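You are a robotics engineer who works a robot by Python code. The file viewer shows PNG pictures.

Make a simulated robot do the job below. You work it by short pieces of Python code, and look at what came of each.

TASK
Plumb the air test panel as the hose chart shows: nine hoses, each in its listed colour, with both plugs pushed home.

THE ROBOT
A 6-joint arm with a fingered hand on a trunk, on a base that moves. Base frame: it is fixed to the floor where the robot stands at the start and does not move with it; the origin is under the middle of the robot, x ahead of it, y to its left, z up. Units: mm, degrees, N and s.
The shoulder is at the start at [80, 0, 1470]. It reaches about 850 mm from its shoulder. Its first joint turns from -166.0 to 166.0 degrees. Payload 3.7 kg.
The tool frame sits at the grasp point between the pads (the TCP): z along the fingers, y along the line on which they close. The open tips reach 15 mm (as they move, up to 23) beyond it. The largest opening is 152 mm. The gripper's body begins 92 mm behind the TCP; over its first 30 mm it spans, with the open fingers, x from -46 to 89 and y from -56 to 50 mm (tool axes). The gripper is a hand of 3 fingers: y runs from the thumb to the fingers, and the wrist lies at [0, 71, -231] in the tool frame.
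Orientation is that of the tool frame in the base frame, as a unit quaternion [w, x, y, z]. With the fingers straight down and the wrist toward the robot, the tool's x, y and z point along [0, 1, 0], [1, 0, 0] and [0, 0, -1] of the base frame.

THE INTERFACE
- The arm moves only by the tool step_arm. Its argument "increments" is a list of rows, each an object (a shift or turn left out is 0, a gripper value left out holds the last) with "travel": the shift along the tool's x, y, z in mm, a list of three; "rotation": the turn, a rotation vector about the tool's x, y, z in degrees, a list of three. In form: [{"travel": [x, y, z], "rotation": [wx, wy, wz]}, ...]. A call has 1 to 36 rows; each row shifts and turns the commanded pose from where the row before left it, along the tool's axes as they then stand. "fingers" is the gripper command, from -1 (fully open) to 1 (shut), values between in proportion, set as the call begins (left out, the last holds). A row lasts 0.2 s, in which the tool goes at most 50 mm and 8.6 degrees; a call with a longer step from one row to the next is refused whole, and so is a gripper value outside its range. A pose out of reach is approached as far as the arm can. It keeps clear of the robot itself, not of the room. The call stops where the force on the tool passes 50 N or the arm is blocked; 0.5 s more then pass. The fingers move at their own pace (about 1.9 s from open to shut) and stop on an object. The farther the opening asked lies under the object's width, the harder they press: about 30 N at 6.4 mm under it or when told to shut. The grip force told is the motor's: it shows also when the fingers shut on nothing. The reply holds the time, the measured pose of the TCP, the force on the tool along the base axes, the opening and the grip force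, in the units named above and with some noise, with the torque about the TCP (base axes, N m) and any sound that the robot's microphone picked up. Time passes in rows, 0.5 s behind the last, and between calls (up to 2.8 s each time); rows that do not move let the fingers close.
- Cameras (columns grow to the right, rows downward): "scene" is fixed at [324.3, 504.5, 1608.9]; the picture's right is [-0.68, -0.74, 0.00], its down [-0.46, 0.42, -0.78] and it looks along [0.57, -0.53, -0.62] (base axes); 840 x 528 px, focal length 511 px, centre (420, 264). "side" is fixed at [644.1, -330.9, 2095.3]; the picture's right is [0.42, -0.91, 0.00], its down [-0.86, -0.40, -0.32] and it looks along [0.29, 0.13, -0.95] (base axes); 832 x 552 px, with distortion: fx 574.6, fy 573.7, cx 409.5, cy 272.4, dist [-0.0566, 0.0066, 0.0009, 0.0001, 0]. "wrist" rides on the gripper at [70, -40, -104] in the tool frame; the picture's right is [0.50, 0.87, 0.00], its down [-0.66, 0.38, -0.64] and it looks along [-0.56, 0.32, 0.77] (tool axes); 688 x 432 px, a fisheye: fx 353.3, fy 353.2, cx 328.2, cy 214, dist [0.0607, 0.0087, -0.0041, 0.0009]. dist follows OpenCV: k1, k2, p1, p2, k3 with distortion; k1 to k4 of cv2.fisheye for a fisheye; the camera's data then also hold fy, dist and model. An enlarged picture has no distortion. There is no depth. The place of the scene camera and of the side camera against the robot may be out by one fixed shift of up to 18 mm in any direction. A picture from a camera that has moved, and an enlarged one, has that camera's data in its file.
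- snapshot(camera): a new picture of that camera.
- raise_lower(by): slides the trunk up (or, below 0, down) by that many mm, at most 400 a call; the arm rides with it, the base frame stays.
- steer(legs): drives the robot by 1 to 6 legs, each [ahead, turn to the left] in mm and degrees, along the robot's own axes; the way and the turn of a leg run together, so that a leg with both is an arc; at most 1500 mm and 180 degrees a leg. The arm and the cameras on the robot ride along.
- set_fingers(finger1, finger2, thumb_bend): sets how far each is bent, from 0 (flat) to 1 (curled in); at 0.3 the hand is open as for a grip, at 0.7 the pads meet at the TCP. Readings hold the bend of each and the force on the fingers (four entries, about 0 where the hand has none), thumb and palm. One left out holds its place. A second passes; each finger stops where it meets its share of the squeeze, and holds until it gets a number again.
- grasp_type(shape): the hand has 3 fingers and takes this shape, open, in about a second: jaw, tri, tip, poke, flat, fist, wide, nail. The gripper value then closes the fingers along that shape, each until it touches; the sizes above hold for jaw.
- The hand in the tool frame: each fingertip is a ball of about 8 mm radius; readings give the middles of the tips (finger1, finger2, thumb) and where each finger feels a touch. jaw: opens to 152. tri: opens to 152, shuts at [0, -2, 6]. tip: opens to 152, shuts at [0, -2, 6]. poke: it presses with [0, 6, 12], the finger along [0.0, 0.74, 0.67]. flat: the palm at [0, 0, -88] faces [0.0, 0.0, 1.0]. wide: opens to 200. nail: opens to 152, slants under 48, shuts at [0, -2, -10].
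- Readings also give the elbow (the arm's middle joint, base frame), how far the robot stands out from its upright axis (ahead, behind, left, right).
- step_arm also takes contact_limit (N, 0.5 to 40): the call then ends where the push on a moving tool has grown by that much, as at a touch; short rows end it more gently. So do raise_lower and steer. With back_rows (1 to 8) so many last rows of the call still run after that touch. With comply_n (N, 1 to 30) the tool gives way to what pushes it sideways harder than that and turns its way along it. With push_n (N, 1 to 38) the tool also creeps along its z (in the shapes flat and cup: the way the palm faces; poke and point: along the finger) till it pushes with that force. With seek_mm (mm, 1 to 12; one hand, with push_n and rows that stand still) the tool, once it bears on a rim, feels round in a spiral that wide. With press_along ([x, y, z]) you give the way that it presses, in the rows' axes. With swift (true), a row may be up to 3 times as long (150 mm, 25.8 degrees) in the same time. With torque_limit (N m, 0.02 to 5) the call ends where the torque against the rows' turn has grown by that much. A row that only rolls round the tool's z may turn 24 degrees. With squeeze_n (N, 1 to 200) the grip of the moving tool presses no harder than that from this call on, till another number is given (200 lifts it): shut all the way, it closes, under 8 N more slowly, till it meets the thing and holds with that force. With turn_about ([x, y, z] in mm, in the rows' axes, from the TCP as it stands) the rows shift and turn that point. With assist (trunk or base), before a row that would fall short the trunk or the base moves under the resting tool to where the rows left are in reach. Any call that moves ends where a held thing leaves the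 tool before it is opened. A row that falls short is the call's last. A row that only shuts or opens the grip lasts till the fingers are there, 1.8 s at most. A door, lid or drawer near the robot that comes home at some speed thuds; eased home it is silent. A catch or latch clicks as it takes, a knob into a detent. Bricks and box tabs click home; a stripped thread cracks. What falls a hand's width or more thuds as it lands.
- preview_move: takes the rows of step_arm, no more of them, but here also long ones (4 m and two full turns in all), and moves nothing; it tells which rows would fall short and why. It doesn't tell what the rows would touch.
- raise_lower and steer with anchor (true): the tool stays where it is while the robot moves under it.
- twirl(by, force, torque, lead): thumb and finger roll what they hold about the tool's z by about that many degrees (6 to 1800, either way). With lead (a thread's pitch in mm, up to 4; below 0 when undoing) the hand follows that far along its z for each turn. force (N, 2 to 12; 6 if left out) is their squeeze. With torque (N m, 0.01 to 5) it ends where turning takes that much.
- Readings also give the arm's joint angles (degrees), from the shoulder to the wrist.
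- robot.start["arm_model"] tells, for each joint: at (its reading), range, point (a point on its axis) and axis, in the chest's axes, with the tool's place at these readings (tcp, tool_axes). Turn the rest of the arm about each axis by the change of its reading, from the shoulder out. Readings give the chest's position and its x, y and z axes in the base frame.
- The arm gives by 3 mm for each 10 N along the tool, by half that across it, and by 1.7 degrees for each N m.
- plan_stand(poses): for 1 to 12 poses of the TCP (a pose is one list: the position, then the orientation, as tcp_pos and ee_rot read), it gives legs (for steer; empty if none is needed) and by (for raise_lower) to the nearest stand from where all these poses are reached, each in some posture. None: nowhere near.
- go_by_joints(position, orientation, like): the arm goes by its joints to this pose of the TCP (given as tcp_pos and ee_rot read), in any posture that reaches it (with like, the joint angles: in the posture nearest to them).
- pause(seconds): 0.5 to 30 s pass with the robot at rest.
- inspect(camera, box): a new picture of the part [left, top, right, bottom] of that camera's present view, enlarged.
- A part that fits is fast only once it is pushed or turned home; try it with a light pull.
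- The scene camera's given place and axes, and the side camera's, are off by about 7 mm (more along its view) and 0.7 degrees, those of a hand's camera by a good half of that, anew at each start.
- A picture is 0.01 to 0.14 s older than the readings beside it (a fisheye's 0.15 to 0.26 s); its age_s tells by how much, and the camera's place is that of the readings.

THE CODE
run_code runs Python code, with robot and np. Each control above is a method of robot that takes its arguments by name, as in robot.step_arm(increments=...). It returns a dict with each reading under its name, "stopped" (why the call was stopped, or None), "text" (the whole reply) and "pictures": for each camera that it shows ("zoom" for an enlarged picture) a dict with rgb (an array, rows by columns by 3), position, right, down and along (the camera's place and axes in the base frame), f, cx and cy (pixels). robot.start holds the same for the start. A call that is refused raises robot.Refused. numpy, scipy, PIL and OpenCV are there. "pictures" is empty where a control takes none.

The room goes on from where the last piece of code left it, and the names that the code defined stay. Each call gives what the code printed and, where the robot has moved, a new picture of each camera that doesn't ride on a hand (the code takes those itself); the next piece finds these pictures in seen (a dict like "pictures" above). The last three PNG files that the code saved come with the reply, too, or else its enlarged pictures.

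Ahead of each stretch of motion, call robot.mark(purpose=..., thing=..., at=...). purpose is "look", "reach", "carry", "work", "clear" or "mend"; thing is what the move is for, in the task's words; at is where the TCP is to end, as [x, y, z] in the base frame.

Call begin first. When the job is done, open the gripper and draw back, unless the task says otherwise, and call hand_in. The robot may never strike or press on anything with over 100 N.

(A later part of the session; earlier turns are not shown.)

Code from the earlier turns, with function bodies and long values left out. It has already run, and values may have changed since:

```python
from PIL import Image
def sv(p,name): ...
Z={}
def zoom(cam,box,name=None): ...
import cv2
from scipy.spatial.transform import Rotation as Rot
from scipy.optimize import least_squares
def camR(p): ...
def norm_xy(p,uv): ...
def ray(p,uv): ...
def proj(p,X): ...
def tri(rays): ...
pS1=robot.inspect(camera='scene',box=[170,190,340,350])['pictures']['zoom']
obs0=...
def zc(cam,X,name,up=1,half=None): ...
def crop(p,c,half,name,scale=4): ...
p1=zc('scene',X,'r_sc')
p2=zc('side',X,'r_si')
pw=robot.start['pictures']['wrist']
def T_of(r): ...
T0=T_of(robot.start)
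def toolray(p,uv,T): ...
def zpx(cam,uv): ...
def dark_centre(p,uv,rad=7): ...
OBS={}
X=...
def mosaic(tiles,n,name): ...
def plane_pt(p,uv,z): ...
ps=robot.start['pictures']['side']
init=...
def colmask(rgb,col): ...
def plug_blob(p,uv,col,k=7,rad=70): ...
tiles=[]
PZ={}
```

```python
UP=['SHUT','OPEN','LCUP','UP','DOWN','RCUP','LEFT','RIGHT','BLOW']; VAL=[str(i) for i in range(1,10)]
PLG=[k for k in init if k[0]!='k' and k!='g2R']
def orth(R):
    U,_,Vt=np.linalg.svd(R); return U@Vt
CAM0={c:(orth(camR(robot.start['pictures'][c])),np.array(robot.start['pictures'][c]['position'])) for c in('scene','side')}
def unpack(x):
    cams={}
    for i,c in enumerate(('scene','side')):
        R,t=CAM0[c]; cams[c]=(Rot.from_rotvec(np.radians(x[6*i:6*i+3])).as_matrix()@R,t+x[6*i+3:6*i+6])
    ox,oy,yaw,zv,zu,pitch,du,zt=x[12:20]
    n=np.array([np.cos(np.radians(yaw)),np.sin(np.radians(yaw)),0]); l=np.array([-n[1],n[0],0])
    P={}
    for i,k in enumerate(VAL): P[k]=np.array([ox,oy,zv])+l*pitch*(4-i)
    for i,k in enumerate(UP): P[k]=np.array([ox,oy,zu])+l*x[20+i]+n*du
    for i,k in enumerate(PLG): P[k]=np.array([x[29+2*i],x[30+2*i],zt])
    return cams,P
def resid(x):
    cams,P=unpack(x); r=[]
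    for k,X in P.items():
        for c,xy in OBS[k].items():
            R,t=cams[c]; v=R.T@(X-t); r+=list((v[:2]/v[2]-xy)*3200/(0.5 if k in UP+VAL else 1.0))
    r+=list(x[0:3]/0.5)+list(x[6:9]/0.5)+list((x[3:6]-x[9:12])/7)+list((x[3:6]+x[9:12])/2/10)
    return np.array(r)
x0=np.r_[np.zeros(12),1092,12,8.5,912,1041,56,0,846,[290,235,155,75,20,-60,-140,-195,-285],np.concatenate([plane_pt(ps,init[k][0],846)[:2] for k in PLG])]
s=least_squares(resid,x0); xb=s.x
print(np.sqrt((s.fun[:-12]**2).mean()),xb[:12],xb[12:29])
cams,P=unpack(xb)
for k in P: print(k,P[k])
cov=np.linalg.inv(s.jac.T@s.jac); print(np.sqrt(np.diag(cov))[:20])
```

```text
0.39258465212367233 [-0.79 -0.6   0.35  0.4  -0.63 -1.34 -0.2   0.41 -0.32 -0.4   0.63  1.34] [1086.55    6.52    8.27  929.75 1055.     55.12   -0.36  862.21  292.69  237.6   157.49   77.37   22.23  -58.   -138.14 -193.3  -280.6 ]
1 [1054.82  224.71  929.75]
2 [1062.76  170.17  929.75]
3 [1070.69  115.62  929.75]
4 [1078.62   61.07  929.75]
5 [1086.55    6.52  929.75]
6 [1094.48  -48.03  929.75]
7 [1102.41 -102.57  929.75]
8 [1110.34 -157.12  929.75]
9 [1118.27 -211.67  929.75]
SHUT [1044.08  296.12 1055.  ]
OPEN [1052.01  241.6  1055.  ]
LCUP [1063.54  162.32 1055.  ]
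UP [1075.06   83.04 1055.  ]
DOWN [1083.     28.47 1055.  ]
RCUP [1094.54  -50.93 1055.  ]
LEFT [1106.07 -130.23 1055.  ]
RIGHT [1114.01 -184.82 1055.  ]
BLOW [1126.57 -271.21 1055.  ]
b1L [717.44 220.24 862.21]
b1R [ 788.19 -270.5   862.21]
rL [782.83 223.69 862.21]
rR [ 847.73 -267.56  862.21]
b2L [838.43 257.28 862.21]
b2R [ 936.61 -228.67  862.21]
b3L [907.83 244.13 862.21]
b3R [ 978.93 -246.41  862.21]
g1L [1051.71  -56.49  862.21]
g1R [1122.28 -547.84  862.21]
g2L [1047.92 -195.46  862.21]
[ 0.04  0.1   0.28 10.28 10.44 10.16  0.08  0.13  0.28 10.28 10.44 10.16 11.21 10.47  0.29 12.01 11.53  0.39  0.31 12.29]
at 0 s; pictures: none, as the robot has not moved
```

```python
CAL={c:cams[c] for c in cams}
def fix(p,cam):
    q=dict(p); R,t=CAL[cam]; q['right'],q['down'],q['along']=R[:,0],R[:,1],R[:,2]; q['position']=t; return q
ps=fix(robot.start['pictures']['side'],'side'); pc=fix(robot.start['pictures']['scene'],'scene')
PO=np.array([xb[12],xb[13],xb[19]-7.5]); yaw=np.radians(xb[14]); nn=np.array([np.cos(yaw),np.sin(yaw),0]); ll=np.array([-nn[1],nn[0],0])
def sdh(X): v=np.array(X)-PO; return np.array([v@ll,-v@nn,v[2]])
for nm,(a,b) in {'chartTL':((513,279),(505,139)),'chartTR':((733,397),(620,102)),'chartBL':((463,373),(537,264)),'chartBR':((643,473),(642,210)),'panelTL':((186,98),(170,238)),'panelTR':((525,181),(437,114)),'tabFR':((652,490),(653,209))}.items():
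    X,e=tri([ray(ps,a),ray(pc,b)]); print(nm,X,sdh(X),round(e,1))
for nm,a in {'tabFL':(137,337),'tabBL':(240,95),'tabBR':(692,207)}.items():
    X=plane_pt(ps,a,PO[2]); print(nm,X,sdh(X))
for k,(us,uc) in init.items():
    X=plane_pt(ps,us,xb[19]); print(k,X,sdh(X))
# manifold corners
for nm,(a,b) in {'manBL':((fix(Z['b1'],'side'),(388,452)),(fix(pS1,'scene'),(430,470))),'manTL':((fix(Z['b1'],'side'),(342,365)),(fix(pS1,'scene'),(404,375))),'clampTL':((fix(Z['b1'],'side'),(88,158)),(fix(pS1,'scene'),(238,237))),'clampBL':((fix(Z['b1'],'side'),(155,263)),(fix(pS1,'scene'),(274,353)))}.items():
    X,e=tri([ray(*a),ray(*b)]); print(nm,X,sdh(X),round(e,1))
zoom('wrist',[344,0,688,432],'u1')
zoom('scene',[480,220,700,440],'u2')
```

```text
chartTL [ 998.78 -371.35 1125.21] [-361.31  141.22  270.5 ] 0.9
chartTR [ 958.47 -792.75 1119.05] [-772.53  241.74  264.34] 0.6
chartBL [ 853.95 -361.67  856.12] [-330.9   283.15    1.42] 0.7
chartBR [ 814.17 -784.51  852.7 ] [-743.61  383.36   -2.  ] 1.2
panelTL [1076.48  348.46 1146.39] [339.83 -39.24 291.68] 1.8
panelTR [1175.51 -323.76 1145.61] [-339.64  -40.51  290.9 ] 1.7
tabFR [ 792.21 -810.4   854.58] [-766.07  408.82   -0.12] 1.7
tabFL [626.79 326.51 854.71] [382.81 408.94  -0.  ]
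tabBL [1271.46  430.31  854.71] [ 392.78 -243.96   -0.  ]
tabBR [1444.44 -711.82  854.71] [-762.36 -250.81   -0.  ]
k1L [671.22 247.41 862.21] [298.14 376.35   7.5 ]
k1R [ 746.5  -240.93  862.21] [-195.95  372.12    7.5 ]
b1L [717.14 217.7  862.21] [262.13 335.18   7.5 ]
b1R [ 789.82 -270.17  862.21] [-231.12  333.45    7.5 ]
rL [783.3  222.85 862.21] [257.71 268.97   7.5 ]
rR [ 847.64 -267.76  862.21] [-237.05  275.88    7.5 ]
b2L [838.   257.79 862.21] [284.42 209.81   7.5 ]
b2R [ 937.98 -230.    862.21] [-212.68  181.05    7.5 ]
b3L [906.94 241.81 862.21] [258.69 143.89   7.5 ]
b3R [ 981.11 -247.4   862.21] [-236.11  140.88    7.5 ]
k2L [925.39 323.42 862.21] [336.79 113.88   7.5 ]
k2R [ 997.36 -164.19  862.21] [-156.1   112.82    7.5 ]
k3L [986.22 225.04 862.21] [230.68  67.85   7.5 ]
k3R [1040.74 -265.73  862.21] [-262.82   84.51    7.5 ]
g1L [1052.93  -57.91  862.21] [-58.92  42.54   7.5 ]
g1R [1124.32 -547.32  862.21] [-553.51   42.3     7.5 ]
g2L [1048.39 -195.9   862.21] [-194.82   66.89    7.5 ]
g2R [1119.68 -688.39  862.21] [-692.44   67.2     7.5 ]
manBL [1049.77  263.7   900.79] [259.8   -0.61  46.08] 0.0
manTL [1051.69  264.21  975.06] [260.03  -2.58 120.35] 1.1
clampTL [1041.05  327.32 1109.89] [324.01  -1.13 255.18] 0.4
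clampBL [1040.82  327.53 1034.69] [324.25  -0.94 179.98] 0.7
at 0 s; pictures: u1.png, u2.png
```

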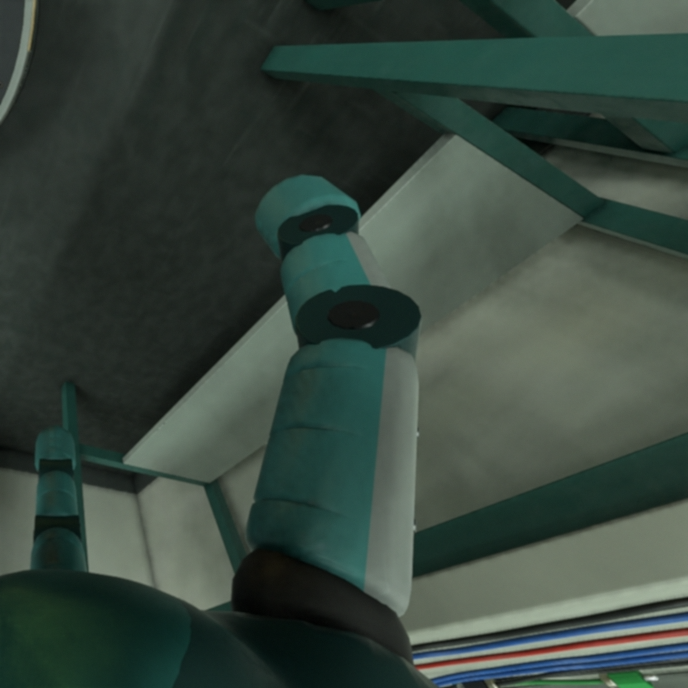

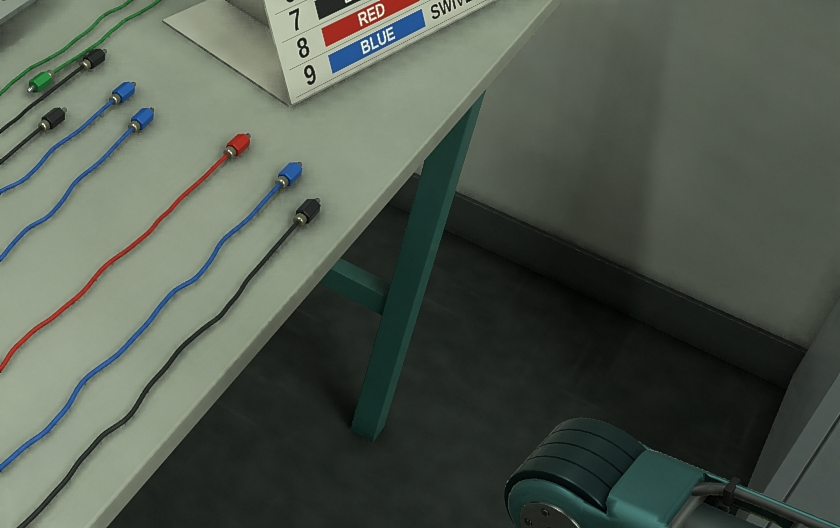

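```python
p=Z['u1']
for nm,uv in {'legFL':(268,62),'legFL2':(308,8),'legFR':(68,382)}.items():
    X=plane_pt(p,uv,0); print(nm,X,sdh(X))
for nm,uv in {'shelfFL':(452,137),'shelfFR':(124,460)}.items():
    for z in (150,200,250): X=plane_pt(p,uv,z); print(nm,X,sdh(X))
AM=robot.start['arm_model']
JI=[0,1,3,4,5,6]
AX=[np.array(AM['axis'][i])/np.linalg.norm(AM['axis'][i]) for i in JI]; PT=[np.array(AM['point'][i],float) for i in JI]
AT=np.array([AM['at'][i] for i in JI]); RNG=np.array([AM['range'][i] for i in JI])
TT0=np.eye(4); TT0[:3,:3]=orth(np.array(AM['tool_axes']).T); TT0[:3,3]=AM['tcp']
def rotv(a,deg): return Rot.from_rotvec(np.array(a,float)*np.radians(deg)).as_matrix()
def fk(q,all=False):
    T=np.eye(4); pts=[]
    for a,p,dq in zip(AX,PT,np.array(q)-AT):
        pts.append(T[:3,:3]@p+T[:3,3])
        R=rotv(a,dq); M=np.eye(4); M[:3,:3]=R; M[:3,3]=p-R@p; T=T@M
    return (T@TT0,pts) if all else T@TT0
WT=np.linalg.inv(TT0)@np.r_[PT[4],1]; WT=WT[:3]; A7=TT0[:3,:3].T@AX[5]
print(WT,A7)
L1v=PT[2]-PT[1]; L2v=PT[4]-PT[2]; L1=np.linalg.norm(L1v); L2=np.linalg.norm(L2v)
a1=np.degrees(np.arctan2(L1v[2],L1v[0])); a2=np.degrees(np.arctan2(L2v[2],L2v[0])); af=np.degrees(np.arctan2(AX[3][2],AX[3][0]))
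print(L1,L2,a1,a2,af)
def wrap(a): return (a+180)%360-180
def ik(T,base):
    # base=(x,y,heading,chest z); returns list of (q,margin,elbow)
    Rb=rotv([0,0,1],base[2]); R=Rb.T@T[:3,:3]; t=Rb.T@(T[:3,3]-np.array([base[0],base[1],base[3]]))
    w=t+R@WT-PT[1]; out=[]
    az=np.degrees(np.arctan2(w[1],w[0])); rr=np.hypot(w[0],w[1]); D=np.linalg.norm(w)
    c=(D*D-L1*L1-L2*L2)/(2*L1*L2)
    if abs(c)>1: return out
    e=np.degrees(np.arccos(c)); el=np.degrees(np.arctan2(w[2],rr))
    u=el-np.degrees(np.arctan2(L2*np.sin(np.radians(e)),L1+L2*c))
    q1=AT[0]-az; q2=AT[1]+u-a1; q4=AT[2]+e-(a2-a1)
    R3=rotv(AX[0],q1-AT[0])@rotv(AX[1],q2-AT[1])@rotv(AX[2],q4-AT[2])
    M=R3.T@R@TT0[:3,:3].T   # = R5 R6 R7
    f=AX[3]; a=M@AX[5]; b=np.degrees(np.arccos(np.clip(a@f,-1,1)))
    for q6 in(-b,b):
        R6=rotv(AX[4],q6-AT[4]); v=R6@AX[5]
        v1=v-f*(v@f); v2=a-f*(a@f)
        d5=np.degrees(np.arctan2(np.cross(v1,v2)@f,v1@v2))
        R7=(rotv(f,d5)@R6).T@M; d7=np.degrees(Rot.from_matrix(R7).as_rotvec()@AX[5])
        q=np.array([wrap(q1),q2,q4,wrap(AT[3]+d5),q6,wrap(AT[5]+d7)])
        m=min((q-RNG[:,0]).min(),(RNG[:,1]-q).min())
        elb=Rb@(PT[1]+L1*np.array([np.cos(np.radians(u))*np.cos(np.radians(az)),np.cos(np.radians(u))*np.sin(np.radians(az)),np.sin(np.radians(u))]))+np.array([base[0],base[1],base[3]])
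        out.append((q,m,elb))
    return out
print(ik(T0,(0,0,0,1470.4)))
```

```text
legFL [687.54 283.01   0.  ] [ 331.02  355.08 -854.71]
legFL2 [685.13 373.78   0.  ] [ 421.19  344.4  -854.71]
legFR [ 840.91 -738.15    0.  ] [-701.58  350.23 -854.71]
shelfFL [1025.26  350.88  150.  ] [ 349.59   11.1  -704.71]
shelfFL [976.43 332.28 200.  ] [ 338.21   62.1  -654.71]
shelfFL [927.6  313.67 250.  ] [ 326.83  113.1  -604.71]
shelfFR [1198.09 -887.07  150.  ] [-900.35   18.19 -704.71]
shelfFR [1137.8  -823.57  200.  ] [-828.83   68.72 -654.71]
shelfFR [1077.5  -760.07  250.  ] [-757.31  119.25 -604.71]
[  -0.01   70.7  -230.5 ] [ 0.   -0.64  0.77]
343.1133923355368 264.0110603743714 -76.61987914933728 -24.09910660389679 -16.45064908381283
[(array([   0.07,    7.32,   66.31,    0.02, -113.55,   -0.09]), np.float64(1.4485915018962316), array([ 158.32,   -0.08, 1136.44])), (array([   0.07,    7.32,   66.31, -179.97,  113.55,  179.92]), np.float64(-58.55140849810377), array([ 158.32,   -0.08, 1136.44]))]
at 0 s; pictures: none, as the robot has not moved
```

```python
UZ=np.array([0,0,1.])
def W(s,d,h): return PO+s*ll-d*nn+h*UZ
GV={'b':np.array([.866,.5,0]),'ia':np.array([0,1.,0]),'ic':np.array([.866,-.5,0]),'ib':np.array([-.866,-.5,0]),'a':np.array([0,-1.,0])}
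def grip_R(f,phi,opt):
    f=np.array(f,float); g=GV[opt]/np.linalg.norm(GV[opt]); z=np.array([0,0,1.])
    c,s=np.cos(np.radians(phi)),np.sin(np.radians(phi))
    u=UZ-f*(UZ@f); u/=np.linalg.norm(u)
    G=c*f+s*u; Zb=s*f-c*u
    return np.array([G,Zb,np.cross(G,Zb)]).T@np.array([g,z,np.cross(g,z)])
def grip_T(c,f,phi,opt):
    R=grip_R(f,phi,opt); m=(8.8 if opt[0]=='i' else -8.8)*GV[opt]+np.array([0,0,9.5])
    T=np.eye(4);T[:3,:3]=R;T[:3,3]=np.array(c)-R@m; return T
PL={k:plane_pt(ps,init[k][0],xb[19]) for k in init}
def stand(s,d,z,hd=0): X=W(s,d,0); return (X[0],X[1],np.degrees(yaw)+hd,z)
def best(T,b):
    r=ik(T,b)
    return max(r,key=lambda a:a[1]) if r else None
for opt,phi in(('b',57),('ia',35)):
  for (s0,d0) in((0,600),(-40,540)):
    print(opt,s0,d0,stand(s0,d0,0))
    for z in(1200,1300,1400):
        b=stand(s0,d0,z); o=[]
        for k in UP+VAL:
            r=best(grip_T(P[k]-15*nn,nn,phi,opt),b); o.append('%s:%s'%(k,'X' if r is None else int(r[1])))
        for k in PL:
            r=best(grip_T(PL[k],ll if k[-1]=='L' else -ll,phi,opt),b); o.append('%s:%s'%(k,'X' if r is None else '%d/%d'%(r[1],r[2][2]-PO[2])))
        print(' ',z,' '.join(o))
```

```text
b 0 600 (np.float64(492.791668501275), np.float64(-79.80788553234473), np.float64(8.272553710426962), 0)
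  1200 SHUT:2 OPEN:-2 LCUP:-8 UP:-12 DOWN:-13 RCUP:-13 LEFT:-13 RIGHT:-13 BLOW:-12 1:15 2:12 3:8 4:5 5:2 6:0 7:-1 8:-3 9:-4 k1L:-17/4 k1R:-12/28 b1L:-24/7 b1R:-7/9 rL:-26/20 rR:1/2 b2L:-22/41 b2R:17/10 b3L:-23/68 b3R:24/20 k2L:-13/100 k2R:21/27 k3L:-20/119 k3R:29/40 g1L:X g1R:41/174 g2L:X g2R:X
  1300 SHUT:17 OPEN:12 LCUP:7 UP:2 DOWN:0 RCUP:-3 LEFT:-5 RIGHT:-6 BLOW:-6 1:34 2:31 3:27 4:22 5:18 6:14 7:10 8:8 9:6 k1L:-4/102 k1R:7/149 b1L:-13/102 b1R:11/125 rL:-15/108 rR:18/108 b2L:-11/126 b2R:31/103 b3L:-11/154 b3R:40/109 k2L:0/191 k2R:38/114 k3L:-4/216 k3R:48/125 g1L:X g1R:X g2L:X g2R:X
  1400 SHUT:35 OPEN:31 LCUP:25 UP:19 DOWN:15 RCUP:10 LEFT:5 RIGHT:3 BLOW:3 1:54 2:50 3:45 4:40 5:34 6:29 7:25 8:21 9:19 k1L:9/203 k1R:29/245 b1L:1/202 b1R:33/225 rL:0/207 rR:39/209 b2L:3/226 b2R:37/202 b3L:6/263 b3R:40/207 k2L:X k2R:25/213 k3L:X k3R:40/225 g1L:X g1R:X g2L:X g2R:X
b -40 540 (np.float64(557.9226450252048), np.float64(-110.7587481542381), np.float64(8.272553710426962), 0)
  1200 SHUT:0 OPEN:-7 LCUP:-15 UP:-19 DOWN:-20 RCUP:-18 LEFT:-17 RIGHT:-17 BLOW:-17 1:14 2:10 3:6 4:2 5:0 6:-3 7:-5 8:-8 9:-9 k1L:-7/2 k1R:-16/73 b1L:-15/3 b1R:-14/42 rL:-19/10 rR:-8/12 b2L:-18/26 b2R:5/2 b3L:-21/45 b3R:13/6 k2L:-11/73 k2R:14/12 k3L:-21/79 k3R:23/18 g1L:-36/120 g1R:46/97 g2L:-28/176 g2R:23/219
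  1300 SHUT:15 OPEN:10 LCUP:4 UP:-1 DOWN:-3 RCUP:-7 LEFT:-9 RIGHT:-11 BLOW:-12 1:32 2:26 3:21 4:19 5:18 6:13 7:8 8:4 9:1 k1L:7/104 k1R:0/190 b1L:-2/103 b1R:6/164 rL:-8/103 rR:10/130 b2L:-7/113 b2R:21/104 b3L:-10/130 b3R:28/102 k2L:0/159 k2R:32/104 k3L:-9/165 k3R:39/107 g1L:-17/217 g1R:57/187 g2L:X g2R:X
  1400 SHUT:34 OPEN:30 LCUP:22 UP:16 DOWN:15 RCUP:8 LEFT:2 RIGHT:0 BLOW:-3 1:48 2:42 3:38 4:36 5:35 6:30 7:23 8:18 9:14 k1L:22/205 k1R:-2/274 b1L:12/204 b1R:27/256 rL:6/202 rR:32/229 b2L:7/212 b2R:28/205 b3L:5/231 b3R:34/202 k2L:18/272 k2R:18/203 k3L:11/284 k3R:38/206 g1L:X g1R:X g2L:X g2R:X
ia 0 600 (np.float64(492.791668501275), np.float64(-79.80788553234473), np.float64(8.272553710426962), 0)
  1200 SHUT:-32 OPEN:-39 LCUP:-46 UP:-51 DOWN:-52 RCUP:-52 LEFT:-48 RIGHT:-43 BLOW:-34 1:-27 2:-31 3:-34 4:-36 5:-37 6:-36 7:-34 8:-31 9:-27 k1L:-42/20 k1R:-46/7 b1L:-42/19 b1R:-43/15 rL:-36/32 rR:-38/27 b2L:-29/53 b2R:-29/51 b3L:-23/73 b3R:-24/70 k2L:-15/108 k2R:-22/72 k3L:-14/106 k3R:-15/103 g1L:-7/123 g1R:X g2L:0/153 g2R:X
  1300 SHUT:-23 OPEN:-29 LCUP:-35 UP:-39 DOWN:-40 RCUP:-40 LEFT:-36 RIGHT:-33 BLOW:-24 1:-12 2:-15 3:-18 4:-19 5:-20 6:-19 7:-18 8:-15 9:-12 k1L:-17/103 k1R:-16/105 b1L:-17/103 b1R:-16/102 rL:-14/110 rR:-15/107 b2L:-10/127 b2R:-9/125 b3L:-5/145 b3R:-5/142 k2L:2/181 k2R:-4/145 k3L:2/179 k3R:1/176 g1L:9/198 g1R:X g2L:18/233 g2R:X
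  1400 SHUT:-9 OPEN:-15 LCUP:-20 UP:-23 DOWN:-24 RCUP:-24 LEFT:-21 RIGHT:-18 BLOW:-10 1:5 2:2 3:0 4:-1 5:-1 6:-1 7:0 8:2 9:5 k1L:5/202 k1R:8/211 b1L:5/202 b1R:6/203 rL:7/204 rR:6/203 b2L:10/218 b2R:10/216 b3L:14/236 b3R:14/233 k2L:23/278 k2R:15/236 k3L:23/276 k3R:22/272 g1L:32/303 g1R:X g2L:X g2R:X
ia -40 540 (np.float64(557.9226450252048), np.float64(-110.7587481542381), np.float64(8.272553710426962), 0)
  1200 SHUT:-37 OPEN:-44 LCUP:-53 UP:-60 DOWN:-63 RCUP:-64 LEFT:-61 RIGHT:-57 BLOW:-49 1:-32 2:-37 3:-41 4:-44 5:-45 6:-46 7:-45 8:-42 9:-39 k1L:-42/22 k1R:-49/2 b1L:-43/18 b1R:-48/4 rL:-39/27 rR:-44/11 b2L:-33/45 b2R:-36/28 b3L:-28/58 b3R:-32/42 k2L:-19/92 k2R:-29/46 k3L:-21/82 k3R:-25/66 g1L:-18/81 g1R:17/270 g2L:-12/98 g2R:X
  1300 SHUT:-26 OPEN:-33 LCUP:-41 UP:-47 DOWN:-49 RCUP:-50 LEFT:-48 RIGHT:-44 BLOW:-37 1:-16 2:-20 3:-23 4:-25 5:-26 6:-27 7:-26 8:-24 9:-21 k1L:-18/104 k1R:-10/126 b1L:-18/103 b1R:-15/108 rL:-16/106 rR:-16/102 b2L:-12/120 b2R:-13/108 b3L:-9/131 b3R:-11/118 k2L:-2/165 k2R:-9/121 k3L:-3/155 k3R:-6/139 g1L:0/153 g1R:X g2L:5/171 g2R:X
  1400 SHUT:-13 OPEN:-18 LCUP:-25 UP:-29 DOWN:-31 RCUP:-32 LEFT:-30 RIGHT:-28 BLOW:-22 1:2 2:-1 3:-4 4:-5 5:-6 6:-6 7:-6 8:-5 9:-2 k1L:4/202 k1R:13/237 b1L:4/202 b1R:9/216 rL:5/203 rR:7/205 b2L:8/212 b2R:8/203 b3L:10/222 b3R:9/210 k2L:18/258 k2R:11/213 k3L:16/246 k3R:13/230 g1L:19/245 g1R:X g2L:25/265 g2R:X
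at 0 s; pictures: none, as the robot has not moved
```

```python
def cover(opt,phi,s0,d0,zs=(1300,1350,1400,1440,1470)):
    o={}
    for k in UP+VAL+list(PL):
        T=grip_T(P[k]-15*nn,nn,phi,opt) if k in UP+VAL else grip_T(PL[k],ll if k[-1]=='L' else -ll,phi,opt)
        bb=(-99,0)
        for z in zs:
            r=best(T,stand(s0,d0,z))
            if r is not None and r[1]>bb[0]: bb=(r[1],z)
        o[k]=bb
    return o
for opt,phi in(('b',57),('ia',35),('ic',42)):
  for (s0,d0) in((0,680),(0,620),(-60,600),(-100,560),(60,600)):
    o=cover(opt,phi,s0,d0)
    print(opt,s0,d0,' '.join('%s:%d@%d'%(k,v[0],v[1]/10) for k,v in o.items()))
```

```text
b 0 680 SHUT:55@147 OPEN:49@147 LCUP:43@147 UP:37@147 DOWN:33@147 RCUP:27@147 LEFT:24@147 RIGHT:22@147 BLOW:25@147 1:59@144 2:61@144 3:60@147 4:57@147 5:52@147 6:48@147 7:45@147 8:38@144 9:31@140 k1L:17@147 k1R:34@140 b1L:13@147 b1R:41@140 rL:19@147 rR:43@140 b2L:12@140 b2R:44@130 b3L:0@130 b3R:46@130 k2L:-99@0 k2R:35@130 k3L:-99@0 k3R:45@130 g1L:-99@0 g1R:-99@0 g2L:-99@0 g2R:-99@0
b 0 620 SHUT:49@147 OPEN:45@147 LCUP:39@147 UP:33@147 DOWN:28@147 RCUP:22@147 LEFT:17@147 RIGHT:15@147 BLOW:14@147 1:68@147 2:64@147 3:58@147 4:53@147 5:47@147 6:42@147 7:37@147 8:35@147 9:34@147 k1L:19@147 k1R:31@140 b1L:13@147 b1R:43@144 rL:13@147 rR:42@144 b2L:23@147 b2R:42@135 b3L:11@140 b3R:45@135 k2L:16@135 k2R:37@130 k3L:2@130 k3R:49@130 g1L:-99@0 g1R:-99@0 g2L:-99@0 g2R:-99@0
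b -60 600 SHUT:53@147 OPEN:48@147 LCUP:43@147 UP:37@147 DOWN:32@147 RCUP:25@147 LEFT:19@147 RIGHT:15@147 BLOW:11@147 1:67@144 2:69@147 3:64@147 4:58@147 5:52@147 6:46@147 7:41@147 8:36@147 9:32@147 k1L:28@147 k1R:9@135 b1L:21@147 b1R:23@140 rL:19@147 rR:28@140 b2L:28@147 b2R:32@135 b3L:14@140 b3R:39@130 k2L:8@130 k2R:30@130 k3L:2@130 k3R:43@130 g1L:-99@0 g1R:40@130 g2L:-99@0 g2R:-99@0
b -100 560 SHUT:54@147 OPEN:49@147 LCUP:41@147 UP:33@147 DOWN:30@147 RCUP:27@147 LEFT:19@147 RIGHT:14@147 BLOW:8@147 1:68@144 2:68@147 3:61@147 4:57@147 5:54@147 6:50@147 7:43@147 8:36@147 9:31@147 k1L:37@147 k1R:16@147 b1L:29@147 b1R:8@130 rL:24@147 rR:20@135 b2L:29@147 b2R:26@130 b3L:25@144 b3R:32@130 k2L:19@135 k2R:24@130 k3L:10@135 k3R:39@130 g1L:-14@130 g1R:62@130 g2L:-99@0 g2R:-99@0
b 60 600 SHUT:44@147 OPEN:40@147 LCUP:34@147 UP:27@147 DOWN:22@147 RCUP:16@147 LEFT:12@147 RIGHT:11@147 BLOW:14@147 1:63@147 2:57@147 3:51@147 4:45@147 5:40@147 6:35@147 7:32@147 8:31@147 9:27@144 k1L:12@147 k1R:39@147 b1L:5@147 b1R:47@147 rL:6@147 rR:55@147 b2L:13@147 b2R:51@140 b3L:14@144 b3R:53@135 k2L:17@140 k2R:43@130 k3L:6@135 k3R:55@135 g1L:-99@0 g1R:-99@0 g2L:-99@0 g2R:-99@0
ia 0 680 SHUT:19@147 OPEN:11@147 LCUP:3@147 UP:0@147 DOWN:0@147 RCUP:0@147 LEFT:2@147 RIGHT:6@147 BLOW:20@147 1:23@140 2:26@144 3:31@147 4:27@147 5:26@147 6:27@147 7:31@147 8:26@144 9:23@140 k1L:21@147 k1R:22@147 b1L:22@147 b1R:22@147 rL:26@147 rR:25@147 b2L:34@147 b2R:35@147 b3L:32@144 b3R:35@144 k2L:24@135 k2R:28@140 k3L:20@130 k3R:26@135 g1L:-99@0 g1R:-99@0 g2L:-99@0 g2R:-99@0
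ia 0 620 SHUT:5@147 OPEN:0@147 LCUP:-5@147 UP:-9@147 DOWN:-9@147 RCUP:-9@147 LEFT:-6@147 RIGHT:-3@147 BLOW:4@147 1:25@147 2:20@147 3:17@147 4:15@147 5:15@147 6:15@147 7:17@147 8:20@147 9:25@147 k1L:20@147 k1R:22@147 b1L:21@147 b1R:21@147 rL:22@147 rR:22@147 b2L:27@147 b2R:27@147 b3L:34@147 b3R:33@147 k2L:27@140 k2R:35@147 k3L:28@140 k3R:31@144 g1L:26@140 g1R:-99@0 g2L:23@130 g2R:-99@0
ia -60 600 SHUT:11@147 OPEN:2@147 LCUP:-4@147 UP:-9@147 DOWN:-11@147 RCUP:-12@147 LEFT:-11@147 RIGHT:-9@147 BLOW:-4@147 1:29@147 2:21@147 3:17@147 4:14@147 5:13@147 6:12@147 7:13@147 8:14@147 9:16@147 k1L:20@147 k1R:26@147 b1L:20@147 b1R:23@147 rL:23@147 rR:22@147 b2L:28@147 b2R:25@147 b3L:35@147 b3R:29@147 k2L:32@140 k2R:32@147 k3L:28@140 k3R:38@147 g1L:33@144 g1R:-99@0 g2L:35@140 g2R:-99@0
ia -100 560 SHUT:10@147 OPEN:1@147 LCUP:-6@147 UP:-11@147 DOWN:-14@147 RCUP:-16@147 LEFT:-16@147 RIGHT:-15@147 BLOW:-11@147 1:27@147 2:19@147 3:15@147 4:12@147 5:10@147 6:9@147 7:9@147 8:9@147 9:10@147 k1L:21@147 k1R:31@147 b1L:20@147 b1R:26@147 rL:22@147 rR:24@147 b2L:27@147 b2R:24@147 b3L:32@147 b3R:25@147 k2L:30@140 k2R:28@147 k3L:35@144 k3R:30@147 g1L:38@147 g1R:14@130 g2L:41@147 g2R:-99@0
ia 60 600 SHUT:-3@147 OPEN:-7@147 LCUP:-10@147 UP:-12@147 DOWN:-12@147 RCUP:-10@147 LEFT:-6@147 RIGHT:-1@147 BLOW:8@147 1:16@147 2:14@147 3:13@147 4:12@147 5:13@147 6:14@147 7:17@147 8:21@147 9:29@147 k1L:21@147 k1R:21@147 b1L:22@147 b1R:20@147 rL:22@147 rR:22@147 b2L:24@147 b2R:27@147 b3L:29@147 b3R:33@147 k2L:37@147 k2R:33@147 k3L:35@147 k3R:27@140 g1L:25@135 g1R:-99@0 g2L:23@130 g2R:-99@0
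ic 0 680 SHUT:41@147 OPEN:49@147 LCUP:58@147 UP:55@147 DOWN:55@147 RCUP:50@147 LEFT:43@147 RIGHT:40@147 BLOW:36@147 1:61@140 2:69@140 3:68@144 4:69@144 5:67@144 6:60@144 7:55@144 8:46@140 9:43@140 k1L:17@147 k1R:48@147 b1L:11@147 b1R:48@147 rL:9@144 rR:48@147 b2L:12@140 b2R:47@144 b3L:1@130 b3R:41@144 k2L:-99@0 k2R:47@140 k3L:-99@0 k3R:31@135 g1L:-99@0 g1R:-99@0 g2L:-99@0 g2R:-99@0
ic 0 620 SHUT:32@147 OPEN:42@147 LCUP:44@147 UP:41@147 DOWN:41@147 RCUP:45@147 LEFT:37@147 RIGHT:33@147 BLOW:29@147 1:67@147 2:72@147 3:69@147 4:68@147 5:66@147 6:58@147 7:52@147 8:46@147 9:42@147 k1L:21@147 k1R:39@147 b1L:12@147 b1R:46@147 rL:11@147 rR:48@147 b2L:13@144 b2R:51@147 b3L:10@140 b3R:51@147 k2L:7@130 k2R:50@144 k3L:-99@0 k3R:41@144 g1L:-99@0 g1R:-99@0 g2L:-99@0 g2R:-99@0
ic -60 600 SHUT:25@130 OPEN:29@130 LCUP:43@147 UP:39@147 DOWN:37@147 RCUP:38@147 LEFT:41@147 RIGHT:36@147 BLOW:29@147 1:36@147 2:61@147 3:67@147 4:64@147 5:63@147 6:64@147 7:58@147 8:50@147 9:44@147 k1L:33@147 k1R:35@147 b1L:23@147 b1R:42@147 rL:20@147 rR:51@147 b2L:20@144 b2R:53@147 b3L:15@140 b3R:55@147 k2L:14@130 k2R:49@144 k3L:4@130 k3R:49@144 g1L:-99@0 g1R:31@130 g2L:-99@0 g2R:-99@0
ic -100 560 SHUT:19@130 OPEN:24@130 LCUP:31@147 UP:34@147 DOWN:30@147 RCUP:29@147 LEFT:32@147 RIGHT:36@147 BLOW:28@147 1:22@130 2:29@130 3:55@147 4:58@147 5:56@147 6:56@147 7:57@147 8:52@147 9:44@147 k1L:44@147 k1R:9@147 b1L:34@147 b1R:33@147 rL:27@147 rR:45@147 b2L:30@147 b2R:47@147 b3L:17@140 b3R:54@147 k2L:24@135 k2R:43@147 k3L:12@135 k3R:52@147 g1L:-18@130 g1R:31@135 g2L:-99@0 g2R:20@130
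ic 60 600 SHUT:40@147 OPEN:41@147 LCUP:37@147 UP:37@147 DOWN:40@147 RCUP:37@147 LEFT:31@147 RIGHT:27@147 BLOW:25@147 1:67@147 2:64@147 3:63@147 4:65@147 5:56@147 6:49@147 7:43@147 8:39@147 9:35@144 k1L:10@147 k1R:39@147 b1L:2@147 b1R:45@147 rL:2@147 rR:42@147 b2L:9@147 b2R:48@147 b3L:0@140 b3R:53@147 k2L:4@135 k2R:49@147 k3L:-8@130 k3R:43@144 g1L:-99@0 g1R:-99@0 g2L:-99@0 g2R:-99@0
at 0 s; pictures: none, as the robot has not moved
```

```python
def show(r,keys=('stopped','time_s','tcp_pos','ee_rot','ft_force','moment','finger_gap','finger_force','bend','finger forces','fingertips','joint angles','chest position')):
    print(' | '.join('%s=%s'%(k,r.get(k)) for k in keys))
robot.mark(purpose='reach',thing='hose plug',at=[900,100,1000])
r=robot.set_fingers(finger1=1.0,finger2=0.58,thumb_bend=0.58); print(r['text']); LAST=r
p=robot.snapshot(camera='wrist')['pictures']['wrist']
Image.fromarray(p['rgb']).resize((1376,864),Image.LANCZOS).save('w0.png'); WP1=p
```

```text
time_s: 1.3
tcp_pos: [329.1, -0.1, 798.4]
ee_rot: [0.0, 0.707, 0.707, 0.001]
ft_force: [-0.3, -0.1, 0.6]
mean force: [0.15, 0.25, 0.18]
moment: [0.0, 0.02, 0.04]
finger_gap: 29.5
finger_force: 0.1
shape: fingers
bend: [0.67, 0.55, 0.57]
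finger forces: [0.0, 0.0, 0.1, 0.0, 0.0, 0.1]
fingertips: [[12.6, 7.3, 5.2], [-30.9, 17.7, 7.6], [-0.1, -34.7, 6.3]]
joint angles: [0.0, 7.5, 0.0, 66.0, 0.0, -113.6, 0.0]
elbow: [157.2, 2.1, 1135.2]
trunk travel left (down, up): [-831.0, 9.0]
robot x, y, heading: [-1.5, -1.5, -0.2]
stands out: [451.0, 268.0, 304.0, 304.0]
chest position: [0.0, -0.3, 1470.4]
chest axes: [[1.0, 0.0, 0.0], [0.0, 1.0, 0.0], [0.0, 0.0, 1.0]]
at 1 s; pictures: scene, side, w0.png
```

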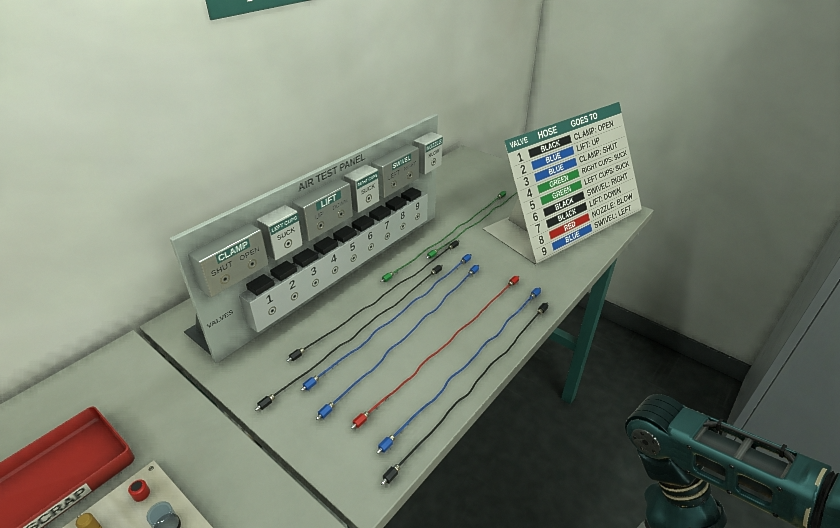

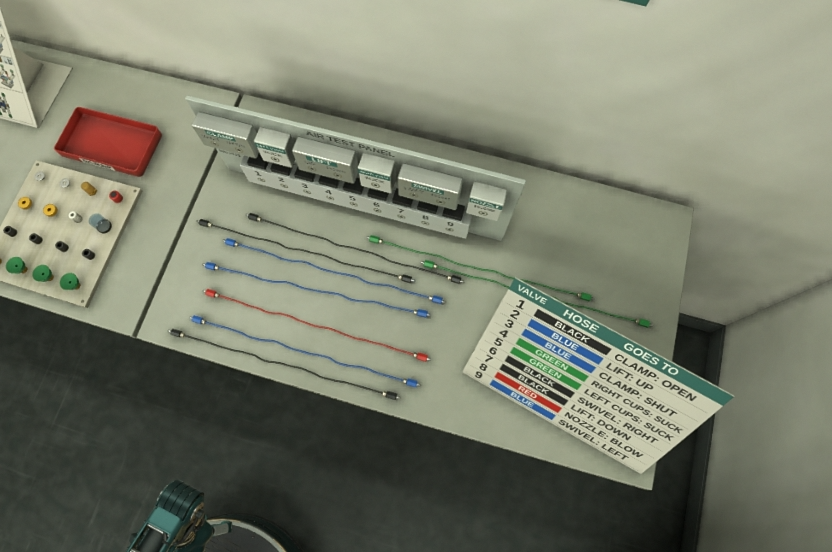

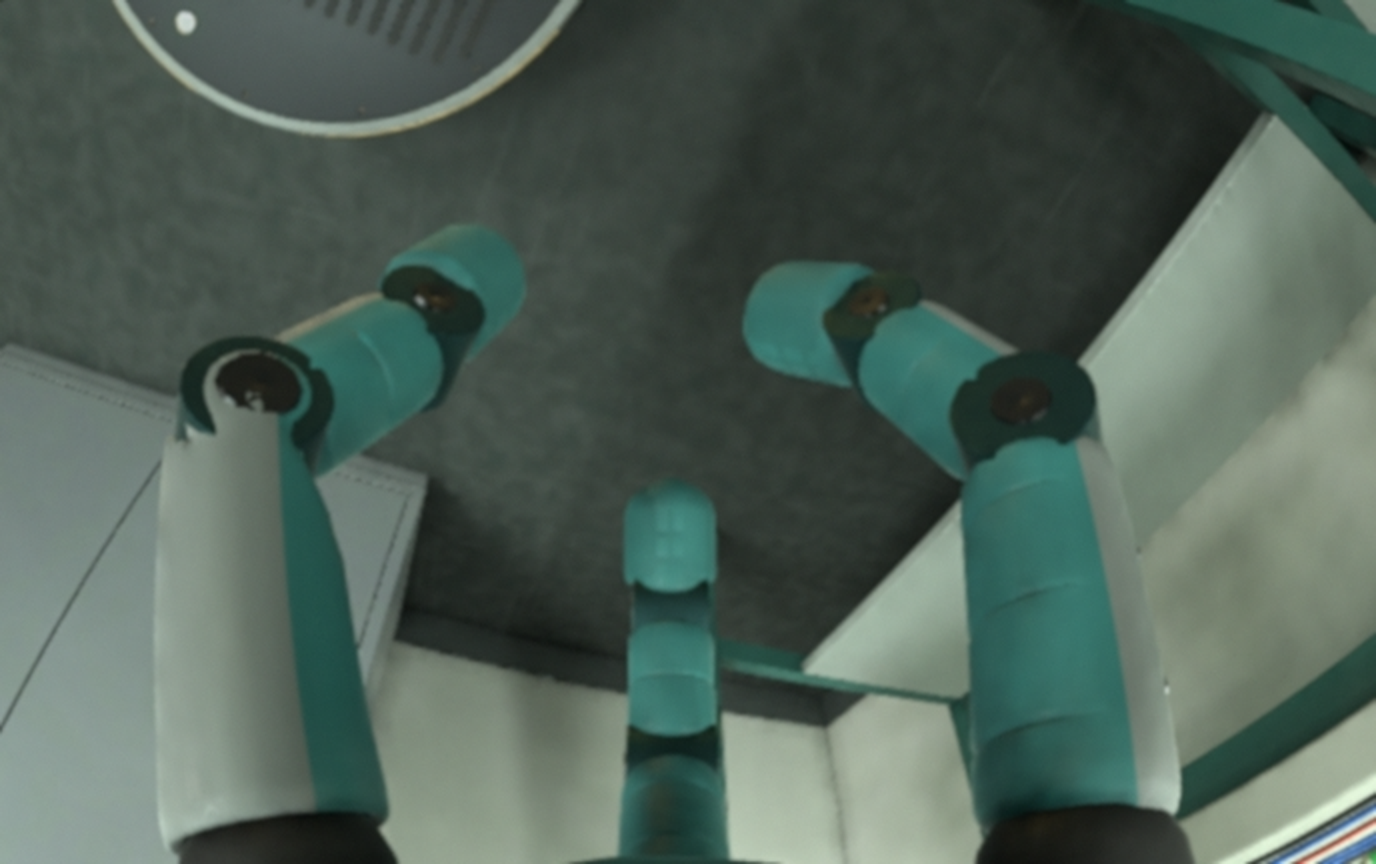

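```python
r=robot.snapshot(camera='wrist'); print(r['text']); p=r['pictures']['wrist']
Image.fromarray(p['rgb']).resize((1376,864),Image.LANCZOS).save('w0.png'); WP2=p
```

```text
taken
at 1 s; pictures: w0.png
```

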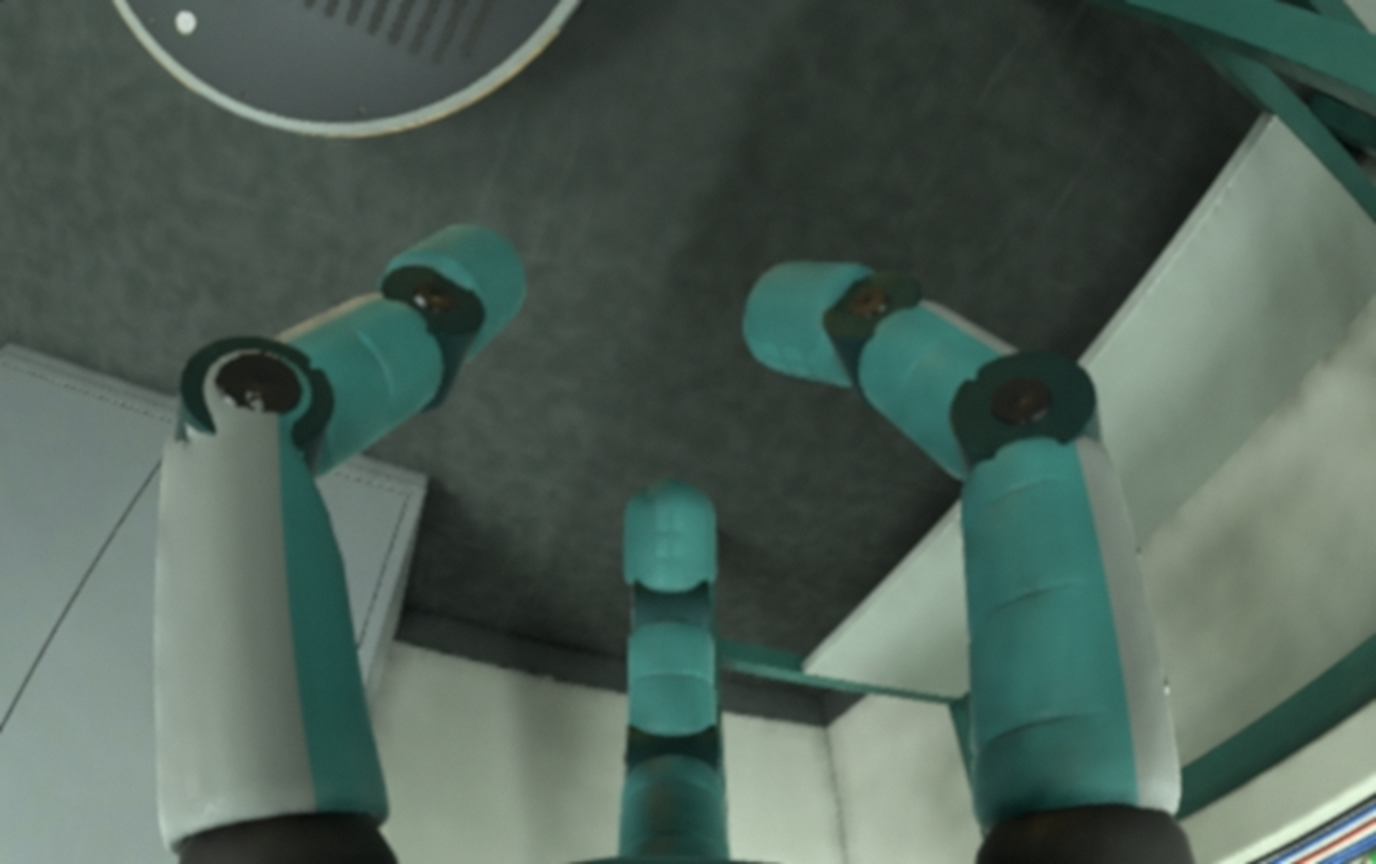

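```python
E1=np.array([.866,.5,0]);E2=np.array([-.866,.5,0]);E3=np.array([0,-1.,0])
def fplane(p,T,uv,e,off):
    o,d=toolray(p,uv,T); nrm=np.array([-e[1],e[0],0]); 
    if nrm@o<0: nrm=-nrm
    t=(off-nrm@o)/(nrm@d); X=o+t*d; return np.array([X@e,X[2]])
TL=T_of(LAST)
for nm,uv,e in (('th dip',(430,297),E3),('th pip',(258,383),E3),('f1 dip',(868,298),E1),('f1 pip',(1021,401),E1)):
    print(nm,[fplane(WP2,TL,(uv[0]/2,uv[1]/2),e,o) for o in(7,9)])
for nm,uv,e in (('th pip out',(182,385),E3),('th pip top',(255,337),E3),('f1 pip out',(1096,400),E1),('f1 dip out',(918,288),E1),('f1 tip in',(744,325),E1),('f1 tip top',(790,262),E1)):
    print(nm,[fplane(WP2,TL,(uv[0]/2,uv[1]/2),e,o) for o in(0,7)])
im=cv2.resize(WP2['rgb'],None,fx=2,fy=2,interpolation=cv2.INTER_CUBIC)
for t in LAST['fingertips']:
    X=TL[:3,:3]@np.array(t)+TL[:3,3]; u=proj(WP2,X); dist=np.linalg.norm(X-WP2['position'])
    cv2.circle(im,(int(u[0]*2),int(u[1]*2)),int(2*353*8/dist),(255,255,0),1)
Image.fromarray(im).save('w0.png')
```

```text
th dip [array([ 44.36, -10.81]), array([ 44.22, -13.79])]
th pip [array([ 58.68, -42.76]), array([ 58.09, -44.73])]
f1 dip [array([ 43.07, -10.17]), array([ 43.01, -13.2 ])]
f1 pip [array([ 54.74, -43.83]), array([ 54.31, -45.79])]
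th pip out [array([ 69.16, -41.68]), array([ 66.27, -48.  ])]
th pip top [array([ 65.05, -27.72]), array([ 62.56, -35.42])]
f1 pip out [array([ 64.8, -42.1]), array([ 62.44, -48.44])]
f1 dip out [array([51.75, -3.05]), array([ 50.69, -13.31])]
f1 tip in [array([19.93,  9.63]), array([22.06, -1.9 ])]
f1 tip top [array([32.2 , 24.61]), array([33.1 , 11.59])]
at 1 s; pictures: w0.png
```

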